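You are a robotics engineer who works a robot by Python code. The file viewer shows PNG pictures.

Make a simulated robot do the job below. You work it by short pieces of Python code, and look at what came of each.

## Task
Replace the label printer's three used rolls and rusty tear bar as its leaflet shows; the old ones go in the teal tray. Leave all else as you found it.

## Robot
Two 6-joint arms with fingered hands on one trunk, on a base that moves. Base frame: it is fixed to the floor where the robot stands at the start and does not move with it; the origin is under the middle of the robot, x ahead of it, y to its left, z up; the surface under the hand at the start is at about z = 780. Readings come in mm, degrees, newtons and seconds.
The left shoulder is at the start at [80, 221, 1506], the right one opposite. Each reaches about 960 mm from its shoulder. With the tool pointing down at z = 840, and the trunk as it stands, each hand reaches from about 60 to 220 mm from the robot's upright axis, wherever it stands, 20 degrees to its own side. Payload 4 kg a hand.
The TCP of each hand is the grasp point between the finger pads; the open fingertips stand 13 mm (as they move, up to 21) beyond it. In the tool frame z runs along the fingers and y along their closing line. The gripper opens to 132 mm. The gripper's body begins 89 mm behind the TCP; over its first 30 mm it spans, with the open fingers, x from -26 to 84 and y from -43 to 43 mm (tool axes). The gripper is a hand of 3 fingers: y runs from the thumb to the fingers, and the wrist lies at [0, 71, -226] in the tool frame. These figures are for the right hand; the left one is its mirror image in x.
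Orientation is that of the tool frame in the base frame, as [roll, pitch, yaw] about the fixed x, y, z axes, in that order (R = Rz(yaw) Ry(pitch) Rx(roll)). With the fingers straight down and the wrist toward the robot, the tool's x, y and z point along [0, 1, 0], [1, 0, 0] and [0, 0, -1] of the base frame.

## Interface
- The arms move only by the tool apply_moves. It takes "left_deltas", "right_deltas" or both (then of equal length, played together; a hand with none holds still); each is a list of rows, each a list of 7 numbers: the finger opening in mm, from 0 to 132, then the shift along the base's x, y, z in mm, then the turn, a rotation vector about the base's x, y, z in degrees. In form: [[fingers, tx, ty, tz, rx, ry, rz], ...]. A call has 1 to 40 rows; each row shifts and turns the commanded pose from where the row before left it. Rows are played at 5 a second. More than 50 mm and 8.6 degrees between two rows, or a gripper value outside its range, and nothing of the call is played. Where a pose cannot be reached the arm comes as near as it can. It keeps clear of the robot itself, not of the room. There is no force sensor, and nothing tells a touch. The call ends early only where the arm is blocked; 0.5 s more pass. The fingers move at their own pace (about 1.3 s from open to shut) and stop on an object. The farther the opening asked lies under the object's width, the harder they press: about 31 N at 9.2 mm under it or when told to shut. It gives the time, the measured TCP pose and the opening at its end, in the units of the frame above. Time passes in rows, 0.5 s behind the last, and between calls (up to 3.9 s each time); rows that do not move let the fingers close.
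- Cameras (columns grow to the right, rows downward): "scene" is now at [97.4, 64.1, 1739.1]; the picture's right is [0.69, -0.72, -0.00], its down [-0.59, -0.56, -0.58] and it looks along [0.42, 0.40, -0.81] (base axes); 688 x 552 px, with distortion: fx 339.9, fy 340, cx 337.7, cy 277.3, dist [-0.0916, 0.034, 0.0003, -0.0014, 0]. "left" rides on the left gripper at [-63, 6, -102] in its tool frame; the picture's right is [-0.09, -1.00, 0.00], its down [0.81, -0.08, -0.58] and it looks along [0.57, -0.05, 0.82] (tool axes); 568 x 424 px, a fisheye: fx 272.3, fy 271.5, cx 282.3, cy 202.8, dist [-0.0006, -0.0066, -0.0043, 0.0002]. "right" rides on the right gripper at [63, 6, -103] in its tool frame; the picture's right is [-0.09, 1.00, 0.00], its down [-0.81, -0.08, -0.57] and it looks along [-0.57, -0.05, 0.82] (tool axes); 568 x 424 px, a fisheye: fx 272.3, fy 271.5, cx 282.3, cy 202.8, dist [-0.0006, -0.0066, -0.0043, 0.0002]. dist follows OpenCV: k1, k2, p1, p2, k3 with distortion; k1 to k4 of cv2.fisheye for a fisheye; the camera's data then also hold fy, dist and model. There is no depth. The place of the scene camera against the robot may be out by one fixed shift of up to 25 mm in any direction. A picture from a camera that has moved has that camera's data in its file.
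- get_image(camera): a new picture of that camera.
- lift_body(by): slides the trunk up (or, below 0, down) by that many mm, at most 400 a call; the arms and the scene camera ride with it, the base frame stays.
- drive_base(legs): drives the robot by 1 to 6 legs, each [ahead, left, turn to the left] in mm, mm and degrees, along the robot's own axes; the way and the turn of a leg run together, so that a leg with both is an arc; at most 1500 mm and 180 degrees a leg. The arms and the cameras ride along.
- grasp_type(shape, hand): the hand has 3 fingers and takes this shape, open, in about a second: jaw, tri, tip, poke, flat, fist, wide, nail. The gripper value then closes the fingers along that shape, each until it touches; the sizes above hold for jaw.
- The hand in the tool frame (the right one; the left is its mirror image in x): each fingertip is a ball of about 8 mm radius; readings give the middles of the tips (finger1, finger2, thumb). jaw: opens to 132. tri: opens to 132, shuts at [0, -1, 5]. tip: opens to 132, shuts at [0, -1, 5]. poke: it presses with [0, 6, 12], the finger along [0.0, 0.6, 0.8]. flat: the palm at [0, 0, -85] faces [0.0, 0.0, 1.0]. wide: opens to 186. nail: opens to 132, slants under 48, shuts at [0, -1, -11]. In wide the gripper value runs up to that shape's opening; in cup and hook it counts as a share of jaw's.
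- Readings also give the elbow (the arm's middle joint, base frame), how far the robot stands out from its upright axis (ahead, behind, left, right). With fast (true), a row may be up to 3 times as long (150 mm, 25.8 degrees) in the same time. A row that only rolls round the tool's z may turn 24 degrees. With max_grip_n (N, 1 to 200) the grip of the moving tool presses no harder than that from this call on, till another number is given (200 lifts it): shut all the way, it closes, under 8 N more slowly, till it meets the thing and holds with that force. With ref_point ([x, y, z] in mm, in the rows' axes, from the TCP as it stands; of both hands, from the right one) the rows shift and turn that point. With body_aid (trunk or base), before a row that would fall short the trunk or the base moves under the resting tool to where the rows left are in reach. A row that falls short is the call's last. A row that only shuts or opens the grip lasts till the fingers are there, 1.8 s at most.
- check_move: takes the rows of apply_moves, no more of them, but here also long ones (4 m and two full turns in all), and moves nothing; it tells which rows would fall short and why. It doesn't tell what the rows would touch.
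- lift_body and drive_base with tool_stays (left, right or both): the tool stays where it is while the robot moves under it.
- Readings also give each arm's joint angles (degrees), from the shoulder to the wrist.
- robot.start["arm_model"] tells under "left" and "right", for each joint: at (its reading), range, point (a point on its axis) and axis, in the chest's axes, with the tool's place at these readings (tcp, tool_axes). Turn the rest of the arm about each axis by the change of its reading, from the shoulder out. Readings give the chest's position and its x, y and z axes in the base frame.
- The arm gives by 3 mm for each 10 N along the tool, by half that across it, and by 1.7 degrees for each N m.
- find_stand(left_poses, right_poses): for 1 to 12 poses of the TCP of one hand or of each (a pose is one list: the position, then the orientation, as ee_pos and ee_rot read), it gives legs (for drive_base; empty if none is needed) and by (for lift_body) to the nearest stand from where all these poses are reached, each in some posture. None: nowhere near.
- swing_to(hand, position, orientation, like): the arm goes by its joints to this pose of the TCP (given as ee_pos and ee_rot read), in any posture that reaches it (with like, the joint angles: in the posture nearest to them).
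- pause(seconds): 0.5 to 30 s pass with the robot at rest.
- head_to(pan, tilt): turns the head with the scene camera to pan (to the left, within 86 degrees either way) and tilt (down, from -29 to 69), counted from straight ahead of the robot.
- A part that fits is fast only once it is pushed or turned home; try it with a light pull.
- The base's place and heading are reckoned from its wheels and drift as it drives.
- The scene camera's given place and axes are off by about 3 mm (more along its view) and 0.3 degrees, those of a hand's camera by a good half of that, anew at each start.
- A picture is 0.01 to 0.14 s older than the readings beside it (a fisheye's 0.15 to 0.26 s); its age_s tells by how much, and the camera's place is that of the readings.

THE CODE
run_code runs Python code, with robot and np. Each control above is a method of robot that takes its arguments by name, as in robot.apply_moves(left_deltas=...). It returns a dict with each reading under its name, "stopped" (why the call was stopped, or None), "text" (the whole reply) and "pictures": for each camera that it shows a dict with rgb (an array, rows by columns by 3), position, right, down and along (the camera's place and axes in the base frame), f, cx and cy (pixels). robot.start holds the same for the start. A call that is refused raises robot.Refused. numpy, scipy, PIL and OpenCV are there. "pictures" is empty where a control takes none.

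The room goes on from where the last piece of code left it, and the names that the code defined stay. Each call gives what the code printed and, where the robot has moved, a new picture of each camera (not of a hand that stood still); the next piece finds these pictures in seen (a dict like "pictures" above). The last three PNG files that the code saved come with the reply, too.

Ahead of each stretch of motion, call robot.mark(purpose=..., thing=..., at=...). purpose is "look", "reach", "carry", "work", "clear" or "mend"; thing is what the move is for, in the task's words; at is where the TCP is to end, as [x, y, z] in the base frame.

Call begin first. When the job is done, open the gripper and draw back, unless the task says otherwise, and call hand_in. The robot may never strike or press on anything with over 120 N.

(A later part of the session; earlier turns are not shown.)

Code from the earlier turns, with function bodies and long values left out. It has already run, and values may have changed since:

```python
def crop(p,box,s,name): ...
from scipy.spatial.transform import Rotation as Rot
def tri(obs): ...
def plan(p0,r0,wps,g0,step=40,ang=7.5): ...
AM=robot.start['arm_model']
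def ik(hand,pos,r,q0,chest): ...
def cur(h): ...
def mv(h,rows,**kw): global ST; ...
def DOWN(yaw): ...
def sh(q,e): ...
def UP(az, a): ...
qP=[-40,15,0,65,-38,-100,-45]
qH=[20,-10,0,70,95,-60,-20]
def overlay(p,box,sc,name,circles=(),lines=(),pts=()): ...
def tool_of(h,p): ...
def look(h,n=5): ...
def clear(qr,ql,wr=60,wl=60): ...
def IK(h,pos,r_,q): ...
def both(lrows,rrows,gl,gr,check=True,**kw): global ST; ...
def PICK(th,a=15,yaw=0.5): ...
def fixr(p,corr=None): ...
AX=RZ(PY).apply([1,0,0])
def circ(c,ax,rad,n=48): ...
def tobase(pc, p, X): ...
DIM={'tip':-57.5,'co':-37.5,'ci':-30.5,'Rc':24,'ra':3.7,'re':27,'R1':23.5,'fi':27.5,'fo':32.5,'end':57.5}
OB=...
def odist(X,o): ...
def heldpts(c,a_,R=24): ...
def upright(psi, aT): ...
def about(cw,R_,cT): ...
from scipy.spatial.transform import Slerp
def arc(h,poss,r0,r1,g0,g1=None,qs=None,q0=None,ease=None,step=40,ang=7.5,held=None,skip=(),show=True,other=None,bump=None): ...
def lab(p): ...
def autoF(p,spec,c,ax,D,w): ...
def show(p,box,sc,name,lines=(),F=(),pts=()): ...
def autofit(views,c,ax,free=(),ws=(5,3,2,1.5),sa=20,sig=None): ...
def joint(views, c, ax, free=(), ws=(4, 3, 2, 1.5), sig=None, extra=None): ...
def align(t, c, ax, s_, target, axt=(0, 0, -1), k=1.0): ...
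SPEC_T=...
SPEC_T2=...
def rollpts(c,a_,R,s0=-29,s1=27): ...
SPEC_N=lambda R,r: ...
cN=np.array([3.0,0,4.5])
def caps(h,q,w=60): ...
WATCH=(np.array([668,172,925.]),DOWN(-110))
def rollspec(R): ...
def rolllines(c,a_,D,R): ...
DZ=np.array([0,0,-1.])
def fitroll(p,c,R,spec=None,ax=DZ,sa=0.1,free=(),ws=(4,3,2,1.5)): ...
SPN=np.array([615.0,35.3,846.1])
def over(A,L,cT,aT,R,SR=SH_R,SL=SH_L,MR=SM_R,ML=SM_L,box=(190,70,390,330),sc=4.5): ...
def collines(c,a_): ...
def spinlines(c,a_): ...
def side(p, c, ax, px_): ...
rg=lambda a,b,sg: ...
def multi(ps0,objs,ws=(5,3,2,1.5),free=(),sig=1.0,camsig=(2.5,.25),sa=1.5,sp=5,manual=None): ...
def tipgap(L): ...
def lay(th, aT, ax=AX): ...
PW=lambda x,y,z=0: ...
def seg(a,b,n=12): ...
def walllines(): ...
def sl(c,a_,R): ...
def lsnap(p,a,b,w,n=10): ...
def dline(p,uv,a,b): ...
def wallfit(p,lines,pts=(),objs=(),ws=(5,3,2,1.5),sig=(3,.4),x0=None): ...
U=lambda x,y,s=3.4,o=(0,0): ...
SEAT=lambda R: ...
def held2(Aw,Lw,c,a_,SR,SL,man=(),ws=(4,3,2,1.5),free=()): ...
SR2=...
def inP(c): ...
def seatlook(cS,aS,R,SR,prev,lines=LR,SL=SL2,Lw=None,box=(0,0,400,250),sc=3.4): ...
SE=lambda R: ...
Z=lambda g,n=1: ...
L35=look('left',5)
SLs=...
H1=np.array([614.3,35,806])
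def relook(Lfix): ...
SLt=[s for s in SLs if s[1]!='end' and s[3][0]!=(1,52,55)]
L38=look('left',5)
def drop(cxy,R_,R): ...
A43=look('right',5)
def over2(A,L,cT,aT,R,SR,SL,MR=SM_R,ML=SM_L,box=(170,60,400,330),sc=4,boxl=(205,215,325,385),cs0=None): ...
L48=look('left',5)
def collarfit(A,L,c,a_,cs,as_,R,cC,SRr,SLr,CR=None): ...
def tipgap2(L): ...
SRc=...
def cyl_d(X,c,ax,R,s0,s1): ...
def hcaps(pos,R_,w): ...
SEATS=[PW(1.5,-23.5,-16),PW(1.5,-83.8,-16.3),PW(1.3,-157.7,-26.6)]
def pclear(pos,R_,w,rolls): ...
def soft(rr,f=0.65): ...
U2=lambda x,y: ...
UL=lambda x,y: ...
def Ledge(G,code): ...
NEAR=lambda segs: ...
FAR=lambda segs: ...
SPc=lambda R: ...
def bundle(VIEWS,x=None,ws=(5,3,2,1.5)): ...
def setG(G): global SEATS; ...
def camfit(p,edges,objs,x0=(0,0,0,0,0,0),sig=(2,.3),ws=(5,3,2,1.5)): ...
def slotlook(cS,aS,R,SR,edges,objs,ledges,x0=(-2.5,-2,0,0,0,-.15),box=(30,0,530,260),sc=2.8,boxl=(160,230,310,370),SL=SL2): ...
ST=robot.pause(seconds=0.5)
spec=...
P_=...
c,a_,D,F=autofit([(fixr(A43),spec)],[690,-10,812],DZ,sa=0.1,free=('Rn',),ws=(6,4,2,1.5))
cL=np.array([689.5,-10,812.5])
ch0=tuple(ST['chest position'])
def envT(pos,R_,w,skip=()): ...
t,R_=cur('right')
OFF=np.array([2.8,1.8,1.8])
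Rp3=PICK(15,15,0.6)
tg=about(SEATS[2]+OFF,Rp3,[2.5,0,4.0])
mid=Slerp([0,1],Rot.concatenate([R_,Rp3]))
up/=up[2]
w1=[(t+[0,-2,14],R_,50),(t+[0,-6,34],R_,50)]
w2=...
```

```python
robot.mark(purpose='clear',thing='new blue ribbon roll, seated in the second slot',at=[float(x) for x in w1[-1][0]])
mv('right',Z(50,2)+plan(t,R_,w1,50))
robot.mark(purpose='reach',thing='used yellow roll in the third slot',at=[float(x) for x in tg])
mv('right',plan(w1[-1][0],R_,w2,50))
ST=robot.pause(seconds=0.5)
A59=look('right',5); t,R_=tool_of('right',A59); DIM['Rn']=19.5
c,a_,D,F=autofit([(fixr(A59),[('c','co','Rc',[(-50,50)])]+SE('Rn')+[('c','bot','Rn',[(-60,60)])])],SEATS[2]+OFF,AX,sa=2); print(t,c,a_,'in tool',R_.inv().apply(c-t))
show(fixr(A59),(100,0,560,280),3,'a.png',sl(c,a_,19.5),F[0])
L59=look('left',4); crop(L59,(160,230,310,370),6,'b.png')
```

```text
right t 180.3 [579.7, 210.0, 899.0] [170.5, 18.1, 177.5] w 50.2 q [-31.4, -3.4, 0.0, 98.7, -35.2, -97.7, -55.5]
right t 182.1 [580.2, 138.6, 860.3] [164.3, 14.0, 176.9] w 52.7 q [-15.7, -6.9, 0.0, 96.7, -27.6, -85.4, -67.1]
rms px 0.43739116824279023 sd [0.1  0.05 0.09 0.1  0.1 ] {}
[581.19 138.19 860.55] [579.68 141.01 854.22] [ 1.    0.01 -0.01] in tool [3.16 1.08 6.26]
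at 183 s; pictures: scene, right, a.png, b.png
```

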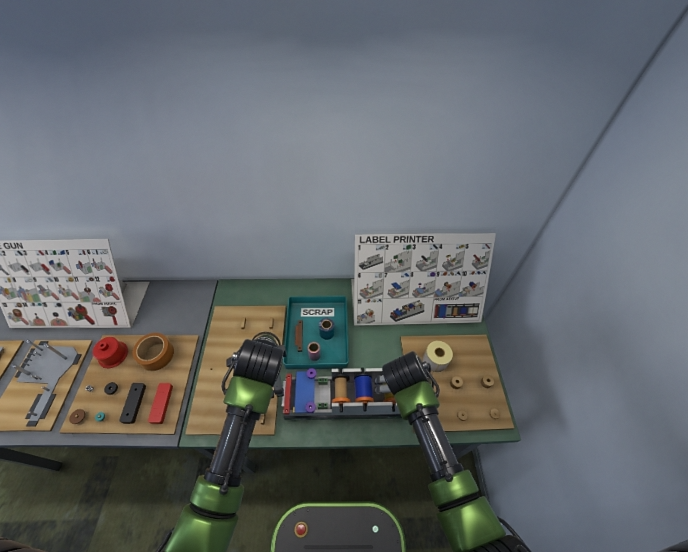

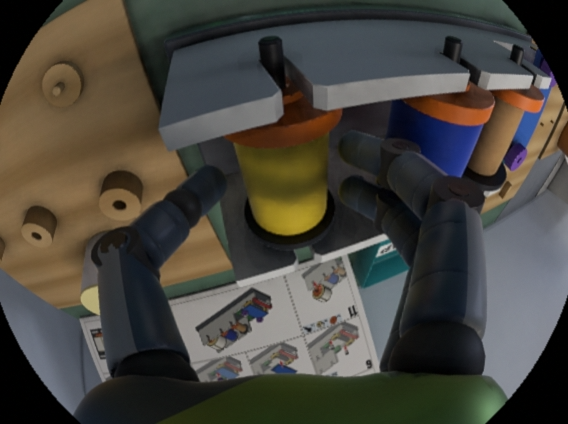

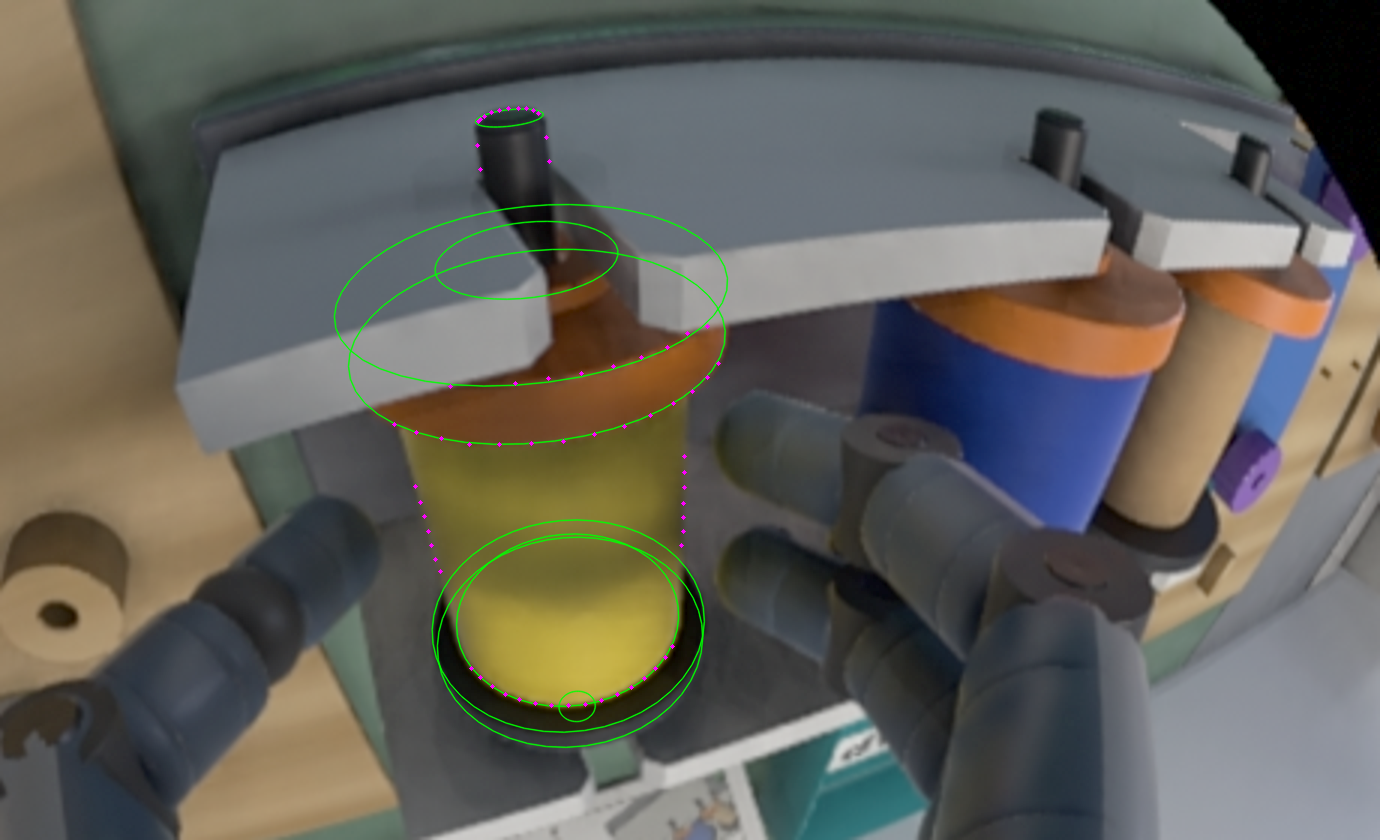

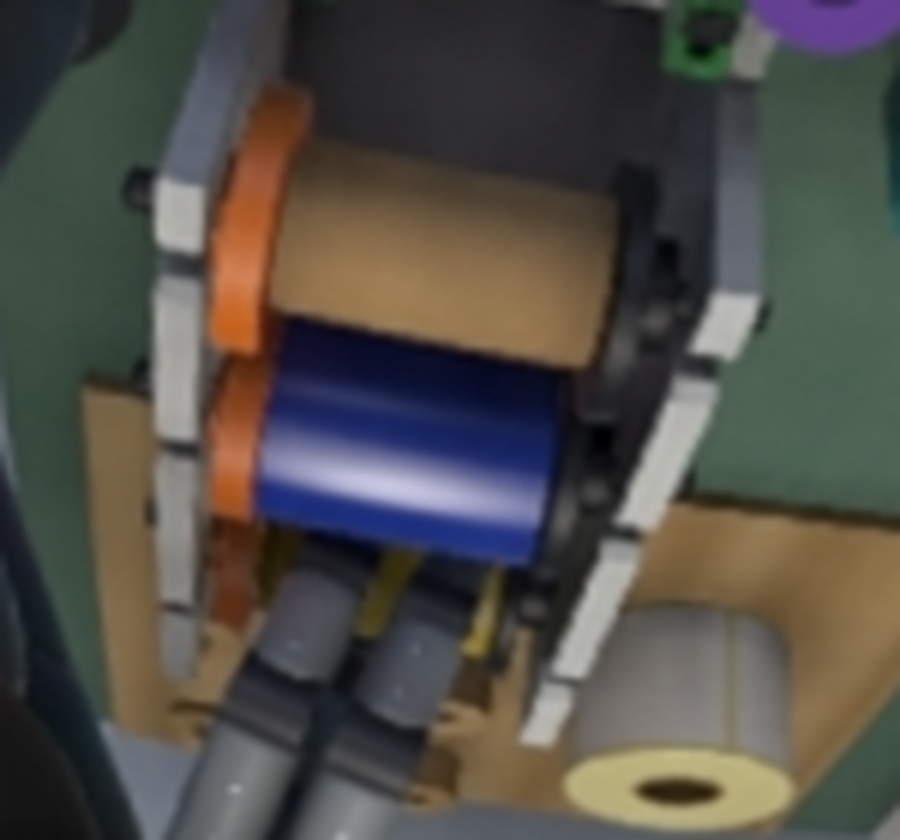

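```python
d=R_.apply(np.array([3.16,1.08,6.26])-[2.6,0.2,4.6]); print(d)
mv('right',[[43,*map(float,d),0,0,0]]+Z(24,2),max_grip_n=25)
p,r=cur('right')
robot.mark(purpose='carry',thing='spindle with the used yellow roll, out of the third slot',at=[float(x) for x in p+[0,0,62]])
mv('right',[[24,0,0,z,0,0,0] for z in (4,8,12,16,22)])
A60=look('right',5); t,R_=tool_of('right',A60); DIM['Rn']=19.5
c,a_,D,F=autofit([(fixr(A60),SR2)],t+R_.apply([2,0,4.5]),AX,sa=3); cS=R_.inv().apply(c-t); aS=R_.inv().apply(a_); print(t,c,a_,'in tool',cS,aS)
show(fixr(A60),(100,0,500,280),3,'a.png',sl(c,a_,19.5),F[0])
p0,r0=cur('right'); Ru=upright(10,aS); tg=about(SPN+[-0.5,0,30],Ru,cS); hp=heldpts(cS,aS,19.5); print(tg)
rr,Qr=arc('right',[p0,[584,128,942],[596,96,952],[607,55,940],tg+[0,3,30],tg],r0,Ru,24,qs=(qP,qH),bump=[0,0,0,0,0,6,0],held=hp,ease=([0,0.1,0.64,0.88,1],[0,0.05,0.95,1,1]))
pl,rl=cur('left'); ql=np.array(ST['left_joint angles'])
lr,Ql=arc('left',[pl,[620,340,970],[660,225,962],WATCH[0]],rl,WATCH[1],64,66,step=28,show=False)
pad=len(rr)-len(lr); QL=[ql]*pad+Ql; print(pad,[clear(a,b)[0] for a,b in zip(Qr,QL)])
```

```text
[-0.14  1.31 -1.46]
right t 183.7 [580.2, 138.6, 857.9] [164.3, 14.0, 176.9] w 36.5 q [-15.9, -6.8, 0.0, 96.3, -27.6, -85.2, -66.7]
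right t 185.3 [580.3, 139.5, 918.6] [164.4, 14.0, 176.9] w 36.0 q [-16.1, -7.1, 0.0, 106.7, -27.6, -94.2, -71.2]
rms px 0.5511035478162031 sd [0.06 0.06 0.09 0.08 0.09] {}
[580.5  141.37 919.63] [579.31 143.8  916.17] [ 1.    0.02 -0.04] in tool [2.12 1.45 3.56] [-0.96 -0.01  0.29]
[610.28  36.02 875.09]
[583. 132. 938.] [-11, -7, 0, 109, -21, -96, -72] (19, 'held', 'printer') 
[584. 127. 943.] [-7, -7, 0, 110, -15, -97, -71] (24, 'held', 'printer') 
[586. 123. 945.] [-3, -7, 0, 110, -10, -97, -69] (26, 'held', 'printer') 
[588. 118. 947.] [1, -7, 0, 110, -4, -97, -67] (27, 'held', 'printer') 
[589. 114. 949.] [5, -8, 0, 109, 1, -97, -64] (28, 'held', 'printer') 
[591. 110. 950.] [8, -8, 0, 109, 6, -97, -62] (28, 'tha', 'printer') 
[592. 106. 951.] [10, -8, 0, 108, 11, -97, -58] (28, 'tha', 'printer') 
[594. 103. 951.] [13, -9, 0, 107, 16, -97, -55] (28, 'tha', 'printer') 
[595.  99. 952.] [15, -9, 0, 106, 21, -97, -51] (28, 'tha', 'printer') 
[596.  96. 952.] [17, -10, 0, 105, 25, -97, -48] (28, 'held', 'printer') 
[597.  93. 952.] [19, -11, 0, 104, 29, -96, -44] (28, 'held', 'printer') 
[598.  90. 952.] [21, -11, 0, 103, 34, -95, -40] (27, 'held', 'printer') 
[599.  86. 951.] [23, -12, 0, 102, 38, -94, -36] (27, 'held', 'printer') 
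[600.  83. 951.] [24, -13, 0, 101, 42, -93, -32] (26, 'held', 'printer') 
[601.  79. 950.] [25, -13, 0, 100, 47, -92, -28] (26, 'held', 'printer') 
[602.  75. 949.] [26, -14, 0, 99, 51, -91, -24] (26, 'held', 'printer') 
[603.  71. 948.] [27, -15, 0, 98, 55, -89, -20] (26, 'held', 'printer') 
[604.  67. 946.] [28, -15, 0, 96, 60, -87, -16] (26, 'held', 'printer') 
[605.  63. 944.] [29, -16, 0, 95, 64, -85, -13] (27, 'held', 'printer') 
[606.  58. 942.] [29, -16, 0, 94, 69, -83, -10] (28, 'held', 'printer') 
[608.  52. 938.] [29, -17, 0, 92, 73, -81, -7] (29, 'held', 'printer') 
[610.  41. 914.] [31, -15, 0, 85, 79, -79, -8] (24, 'thm', 'printer') 
[610.  36. 875.] [31, -12, 0, 74, 81, -78, -15] (9, 'thb', 'printer') 
right 23 rows; ik err 0.0 env (9, 'thb', 'printer') arms  j6 97 j7 72
left 11 rows; ik err 0.0 env (23, 'f1a', 'printer') arms  j6 70 j7 159
12 [(181, 'wrist', 'wrist'), (206, 'wrist', 'wrist'), (230, 'wrist', 'wrist'), (251, 'wrist', 'wrist'), (260, 'f1a', 'f2b'), (267, 'f1a', 'f2m'), (275, 'f1a', 'f2b'), (283, 'f1a', 'f2b'), (290, 'cam', 'wrist'), (291, 'cam', 'wrist'), (292, 'cam', 'wrist'), (292, 'cam', 'wrist'), (278, 'cam', 'wrist'), (263, 'tha', 'f2a'), (240, 'tha', 'f2a'), (217, 'tha', 'f2a'), (194, 'tha', 'f2a'), (172, 'tha', 'f2a'), (150, 'tha', 'f2a'), (129, 'tha', 'f2a'), (110, 'tha', 'f2a'), (99, 'thm', 'f2a'), (93, 'thm', 'f2a')]
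at 185 s; pictures: scene, right, a.png
```

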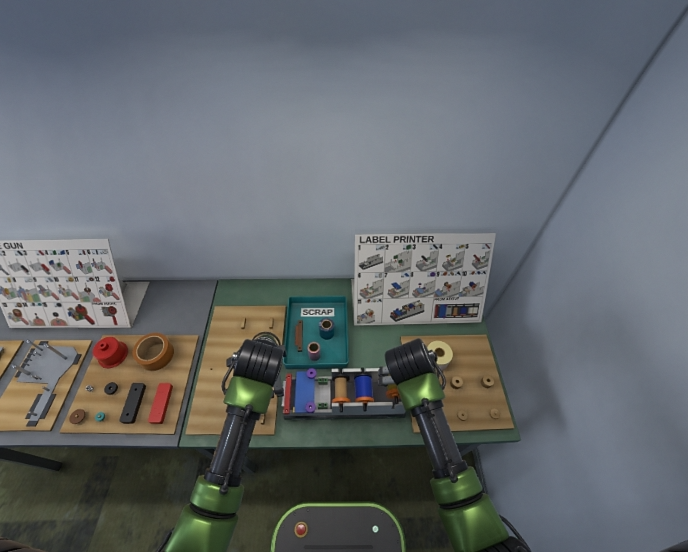

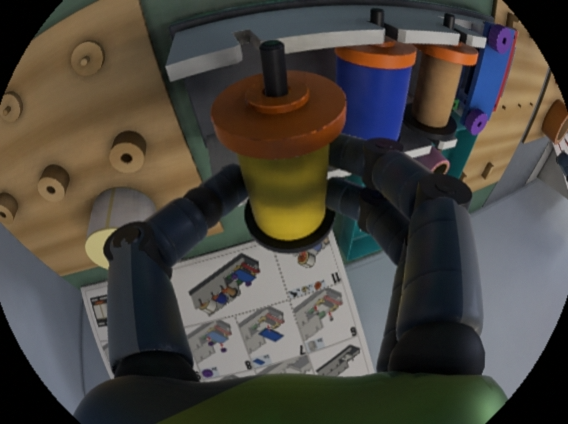

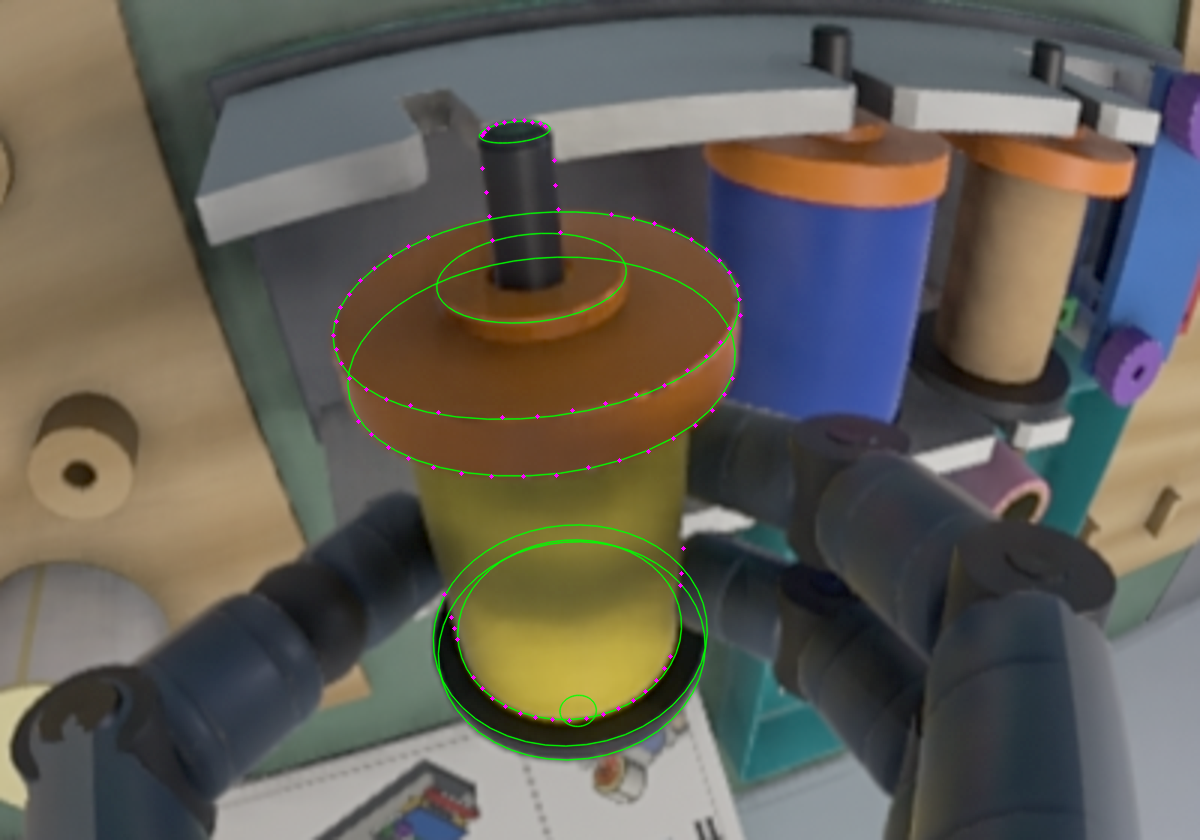

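```python
robot.mark(purpose='carry',thing='spindle with the used yellow roll, to the stand',at=[float(x) for x in tg])
both(Z(64,pad)+lr,soft(rr),66,24)
ST=robot.pause(seconds=0.5)
A61=look('right',5); L61=look('left',5); t,R_=tool_of('right',A61); DIM['Rn']=19.5
c,a_,D,ps,Fs=joint([(fixr(A61),SR2),(L61,SLs)],t+R_.apply(cS),R_.apply(aS),ws=(5,3,2,1.5)); print(t,c,np.degrees(a_[:2]),'end',c+a_*56.2)
hl=[circ(H1,DZ,4.7),circ(H1,DZ,15.5)]
show(ps[0],(190,20,390,330),3.6,'a.png',sl(c,a_,19.5)+hl,Fs[0]); show(ps[1],(195,195,335,385),6,'b.png',sl(c,a_,19.5)+hl,Fs[1])
```

```text
left t 190.5 [669.7, 172.0, 923.1] [179.9, 0.2, -110.0] w 64.4 q [-36.9, 19.1, 0.0, 74.9, -13.4, -56.0, -159.3]
right t 190.5 [611.6, 35.7, 877.4] [178.6, -73.2, 11.2] w 35.7 q [31.5, -12.0, 0.0, 75.2, 81.5, -77.7, -14.5]
rms [0.49, 0.27] {} cam [ 2.28  2.58  0.86  0.15 -0.66  0.01]
[611.95  35.64 875.31] [616.13  35.25 876.19] [1.91 0.33] end [618.01  35.57 820.02]
at 191 s; pictures: scene, right, left, a.png, b.png
```

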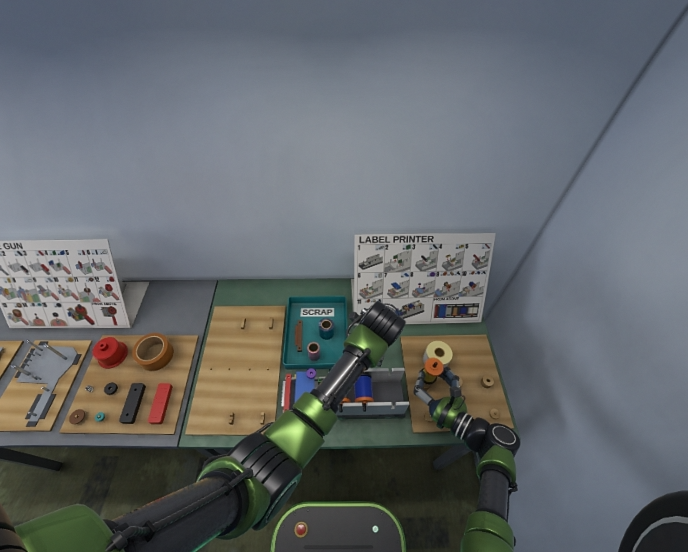

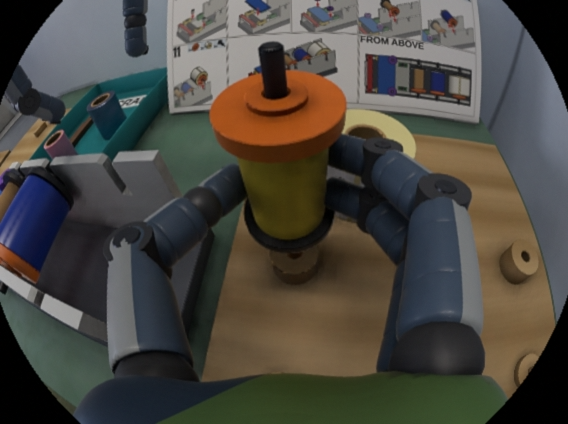

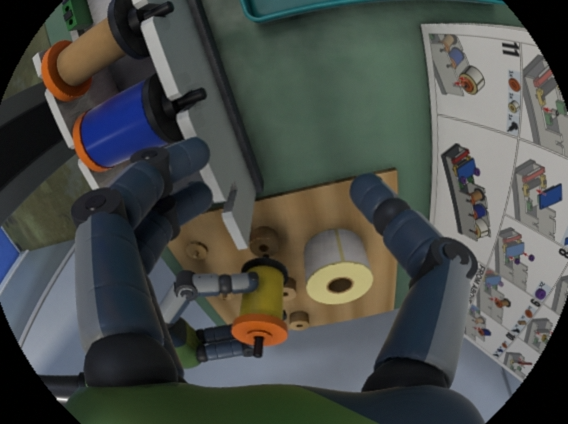

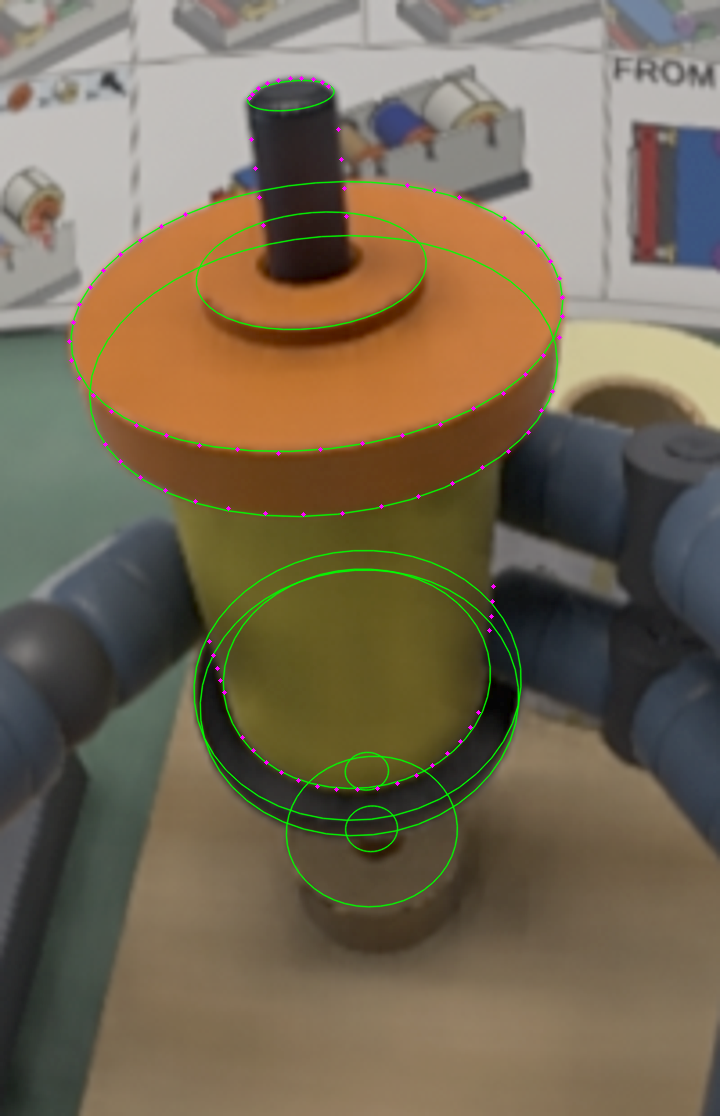

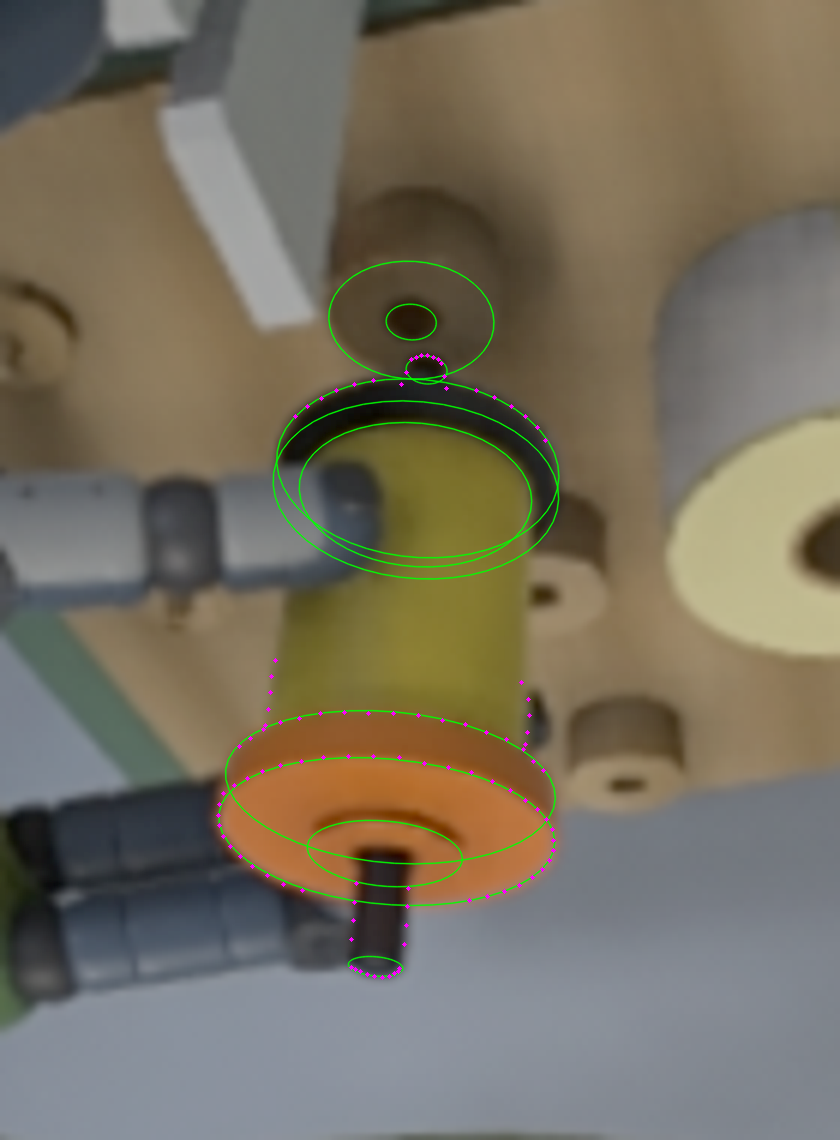

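```python
Hh,e=tri([(ps[0],np.array(U(373,836,3.6,(190,20)))),(ps[1],np.array(U(411,320,6,(195,195))))]); print(Hh,e)
d,rv=align(t,c,a_,56.2,[614.1,34.7,810.0]); print(d,rv)
robot.mark(purpose='carry',thing='spindle with the used yellow roll, into the stand',at=[float(x) for x in t+d+[0,0,-20.5]])
mv('right',[[24,*map(float,d*[.6,.6,.5]),*map(float,rv*.6)],[24,*map(float,d*[.4,.4,.5]),*map(float,rv*.4)]])
ST=robot.pause(seconds=0.5)
cS=R_.inv().apply(c-t); aS=R_.inv().apply(a_); Lfix=ps[1]
A62=look('right',5); L62=relook(Lfix); t,R_=tool_of('right',A62)
c,a_,D,ps,Fs=joint([(L62,SLs),(fixr(A62),SR2)],t+R_.apply(cS),R_.apply(aS),ws=(4,3,2,1.5)); print(t,c,np.degrees(a_[:2]),'end',c+a_*56.2)
hl=[circ(Hh,DZ,4.7),circ(Hh,DZ,15.5)]
show(ps[0],(225,205,315,295),10,'b.png',sl(c,a_,19.5)+hl,Fs[0])
```

```text
[613.79  34.4  804.52] [array([ 0.4, -0.4]), array([-0.3, -0.2])]
[-2.06 -0.55 -9.85] [-0.33  1.91  0.  ]
right t 192.3 [609.2, 34.4, 866.9] [178.7, -70.8, 11.0] w 35.7 q [31.2, -11.9, 0.0, 74.8, 79.8, -77.0, -12.9]
rms [0.35, 0.49] {} cam [ 1.56 -0.41  0.28 -0.56  0.25 -0.01]
[608.41  37.48 865.45] [613.74  35.96 865.97] [-0.43 -0.37] end [613.32  35.6  809.77]
at 193 s; pictures: scene, right, b.png
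```

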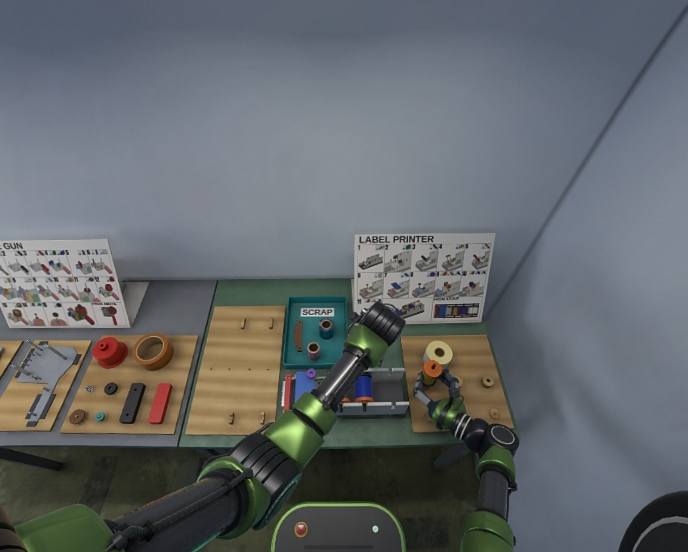

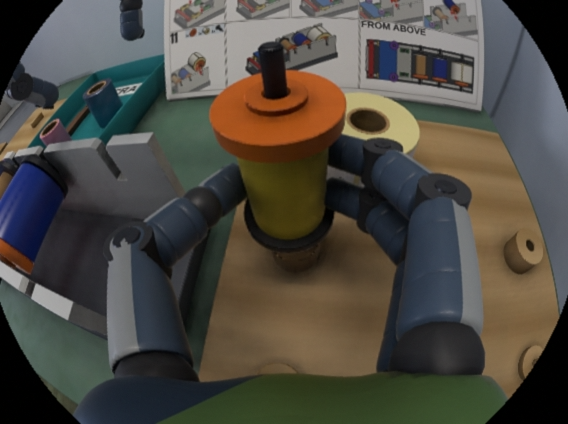

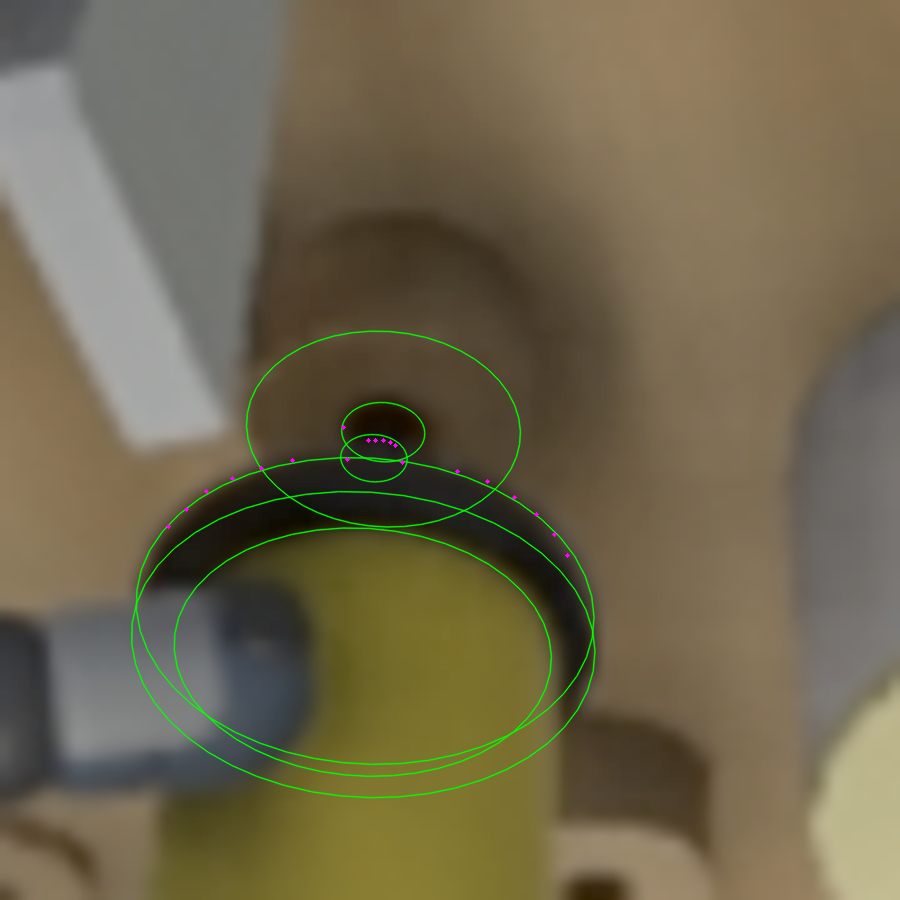

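```python
mv('right',[[24,0.7,-0.8,-1.5,0,0,0],[24,0,0,-3,0,0,0],[24,0,0,-5,0,0,0],[24,0,0,-6,0,0,0],[24,0,0,-4.6,0,0,0]])
ST=robot.pause(seconds=0.5)
A63=look('right',5); L63=relook(Lfix); t,R_=tool_of('right',A63)
c,a_,D,ps,Fs=joint([(L63,SLt),(fixr(A63),SR2)],[614.2,34.8,846],DZ,ws=(4,3,2,1.5)); print(t,c,np.degrees(a_[:2]),'end',c+a_*56.2)
cb=tobase(ps[1],A63,c); print('in tool',R_.inv().apply(cb-t),cS)
show(ps[0],(195,195,335,385),5,'b.png',sl(c,a_,19.5)+hl,Fs[0])
if c[2]<847.3:
    pl,rl=cur('left'); qr=np.array(ST['right_joint angles'])
    lr,Ql=arc('left',[pl,[645,110,945],[620,48,935],[612.5,34,910]],rl,DOWN(-126),66,66,step=30,other=qr,skip=('printer',),show=False)
    robot.mark(purpose='reach',thing='orange collar of the third spindle',at=[612.5,34,888])
    mv('left',soft(lr)); ST=robot.pause(seconds=0.5)
    L64=look('left',5); tl,Rl=tool_of('left',L64)
    cl,al,D,F=autofit([(L64,SPEC_T)],[612,34.5,846],DZ,sa=0.5,ws=(6,4,2,1.5)); print(tl,cl,al,'collar mid',cl+al*-34.4,'in tool',Rl.inv().apply(cl+al*-34.4-tl))
    show(L64,(150,100,420,370),3.2,'a.png',sl(cl,al,19.5),F[0])
```

```text
right t 194.3 [608.5, 34.5, 845.4] [178.5, -70.8, 11.4] w 35.6 q [31.3, -9.8, 0.0, 68.7, 80.7, -76.4, -17.0]
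rms [0.37, 0.49] {} cam [-0.42 -0.73 -1.99 -0.72  0.06  0.01]
[610.05  36.64 846.18] [613.82  34.99 844.56] [ 0.26 -1.08] end [614.08  33.93 788.37]
in tool [2.04 0.55 3.8 ] [2.02 1.12 3.61]
left 6 rows; ik err 0.0 env (55, 'tha', 'label') arms (20, 'cam', 'f2m') j6 58 j7 161
left t 197.4 [611.7, 34.2, 911.4] [-179.9, -0.2, -126.3] w 64.4 q [-49.9, 28.3, 0.0, 58.8, -11.7, -48.4, -161.3]
rms px 0.2571100633869615 sd [0.18 0.21 0.25 0.22 0.24] {}
[611.86  33.73 912.63] [610.64  33.87 847.  ] [-0.01 -0.02 -1.  ] collar mid [610.86  34.45 881.4 ] in tool [-0.04  1.27 31.23]
at 198 s; pictures: scene, right, left, b.png, a.png
```

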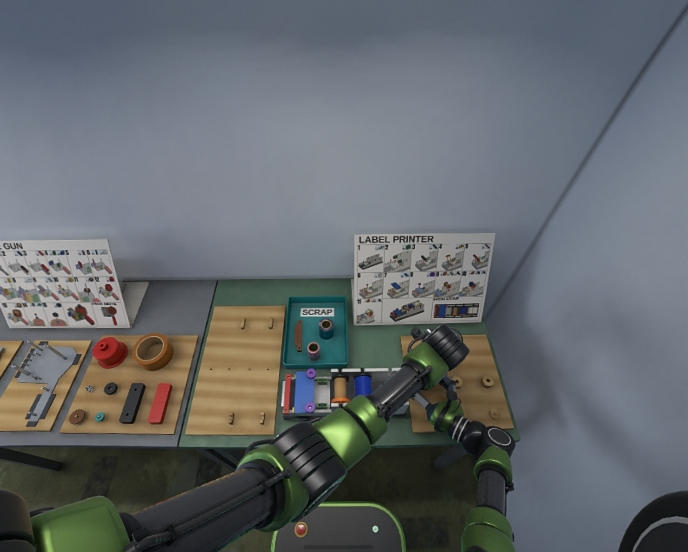

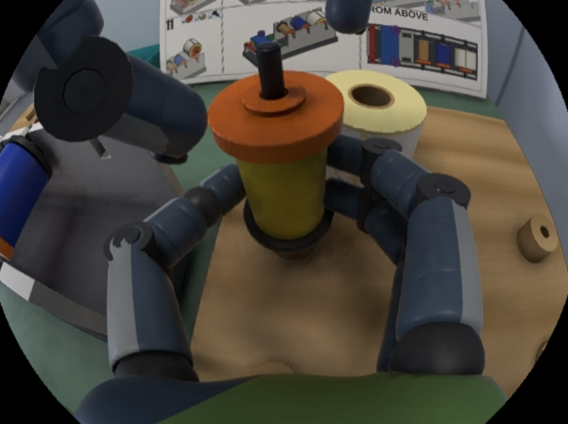

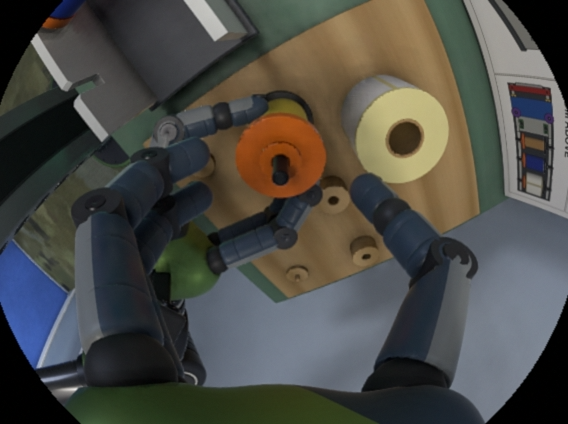

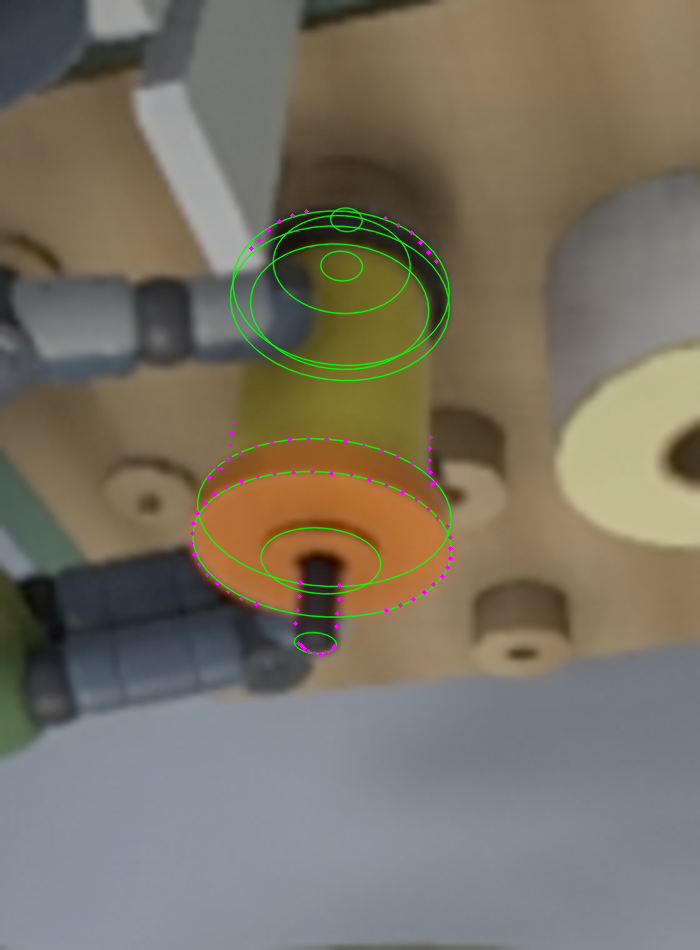

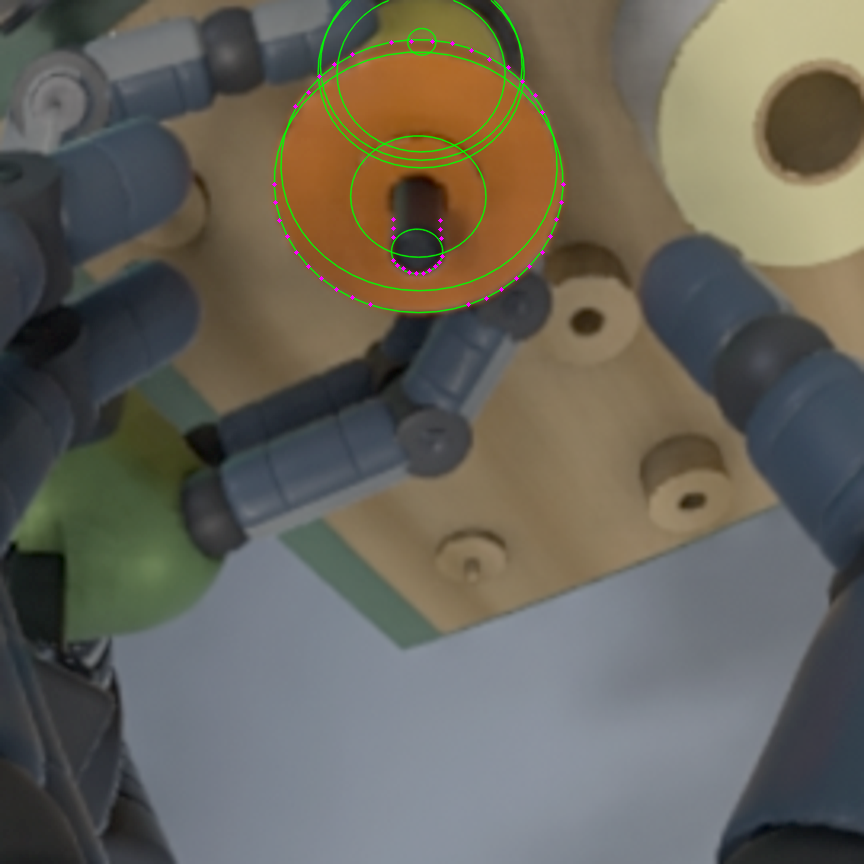

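```python
mv('left',[[60,0,0,-12,0,0,0],[56,0,0,-8,0,0,0],[54,0,0,-4,0,0,0]]); ST=robot.pause(seconds=0.5)
L65=look('left',5); A65=look('right',5); tl,Rl=tool_of('left',L65); t,R_=tool_of('right',A65)
cl,al,D,F=autofit([(L65,SPEC_T2+[('c','ho','Rh',[(-40,40)])])],tl+Rl.apply([0,1.3,7+34.4]),DZ,sa=0.5,ws=(5,3,2,1.5)); print(tl,cl,al,'in tool',Rl.inv().apply(cl+al*-34.4-tl)); print(ST['left_fingertips'])
O,ps,Fs,D=multi([fixr(A65),L65],[(t+R_.apply(cS),DZ,[SRc,SPEC_T2])]); (c,a_),=O
tl2,Rl2=tool_of('left',ps[1]); print('in tool (both)',Rl2.inv().apply(c+a_*-34.4-tl2))
tips=[(tl2+Rl2.apply(f),8) for f in ST['left_fingertips']]
overlay(ps[0],(100,0,420,270),3.4,'a.png',circles=tips,lines=sl(c,a_,19.5)[4:7]); overlay(ps[1],(170,90,400,280),4.5,'b.png',circles=tips,lines=sl(c,a_,19.5)[4:7])
```

```text
left t 199.0 [612.0, 34.4, 887.4] [-179.9, -0.2, -126.3] w 53.5 q [-49.9, 29.3, 0.0, 52.9, -12.7, -43.7, -159.9]
rms px 0.2844161233388029 sd [0.18 0.19 0.18 0.21 0.21] {}
[612.32  34.94 886.29] [611.19  34.49 845.38] [-0.01 -0.02 -1.  ] in tool [0.39 0.79 6.52]
[[-11.6, 34.0, 4.8], [11.9, 34.9, 4.8], [0.2, -36.2, 3.4]]
rms [[0.4, 0.29]] cam [ 1.98  1.25  1.83  0.29 -0.23  0.01] {}
in tool (both) [0.25 0.79 6.41]
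at 200 s; pictures: scene, left, a.png, b.png
```

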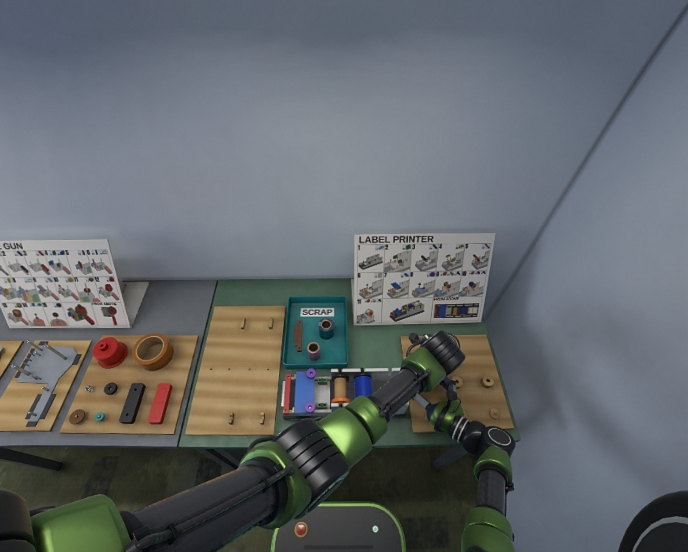

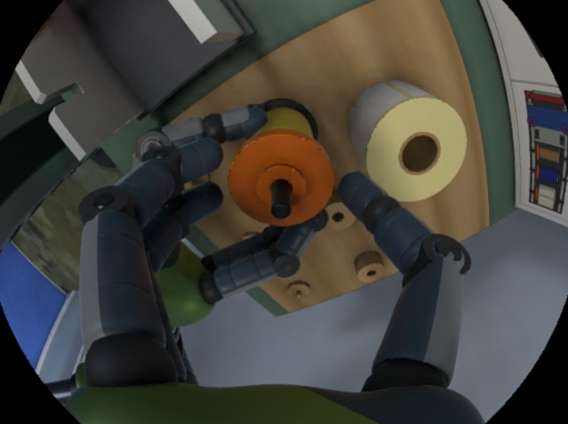

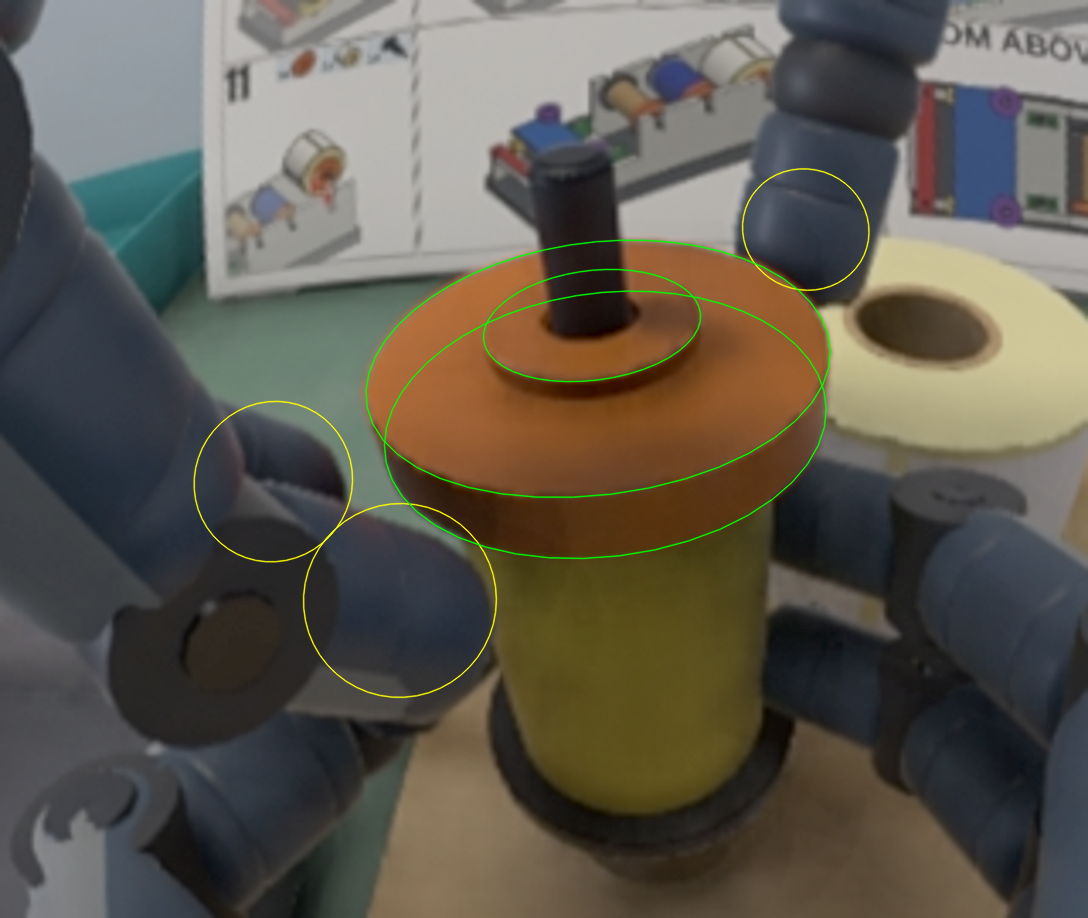

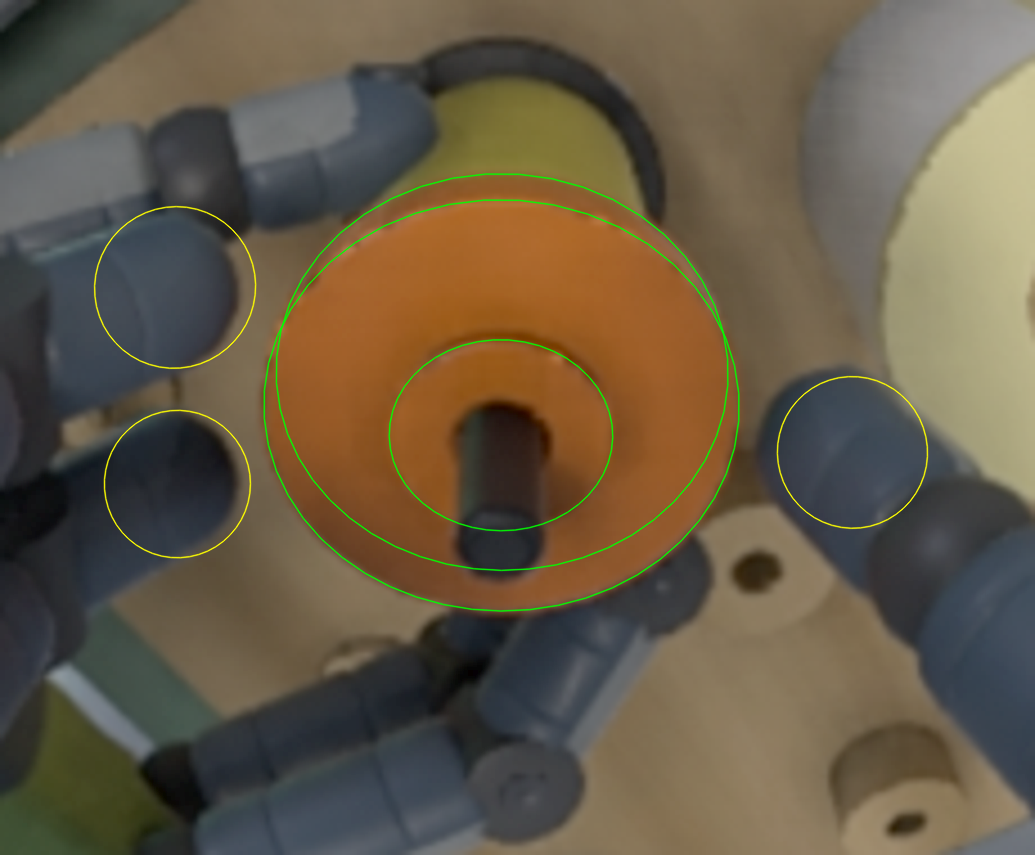

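```python
mv('left',[[46,0,0,2.6,0,0,0]]+Z(30,2),max_grip_n=22); ST=robot.pause(seconds=0.5)
L66=look('left',5); A66=look('right',5); tl,Rl=tool_of('left',L66); t,R_=tool_of('right',A66)
O,ps,Fs,D=multi([fixr(A66),L66],[(t+R_.apply(cS),DZ,[SRc,SPEC_T2])]); (c,a_),=O
tl2,Rl2=tool_of('left',ps[1]); cC=Rl2.inv().apply(c+a_*-34.4-tl2); print('in tool (both)',cC,np.degrees(a_[:2]),ST['left_fingertips'])
tips=[(tl2+Rl2.apply(f),8) for f in ST['left_fingertips']]
overlay(ps[0],(100,0,420,270),3.4,'a.png',circles=tips,lines=sl(c,a_,19.5)[4:7]); overlay(ps[1],(170,90,400,280),4.5,'b.png',circles=tips,lines=sl(c,a_,19.5)[4:7])
```

```text
left t 200.6 [612.9, 34.0, 889.8] [-179.9, -0.2, -126.3] w 41.7 q [-49.9, 29.3, 0.0, 53.3, -12.7, -44.0, -160.0]
rms [[0.4, 0.54]] cam [ 1.67  0.77 -1.68  0.18 -0.    0.02] {}
in tool (both) [-1.26  1.5   7.35] [ 2.04 -0.91] [[-12.4, 27.7, 4.9], [11.7, 27.8, 4.7], [-0.6, -27.0, 3.5]]
at 201 s; pictures: scene, left, a.png, b.png
```

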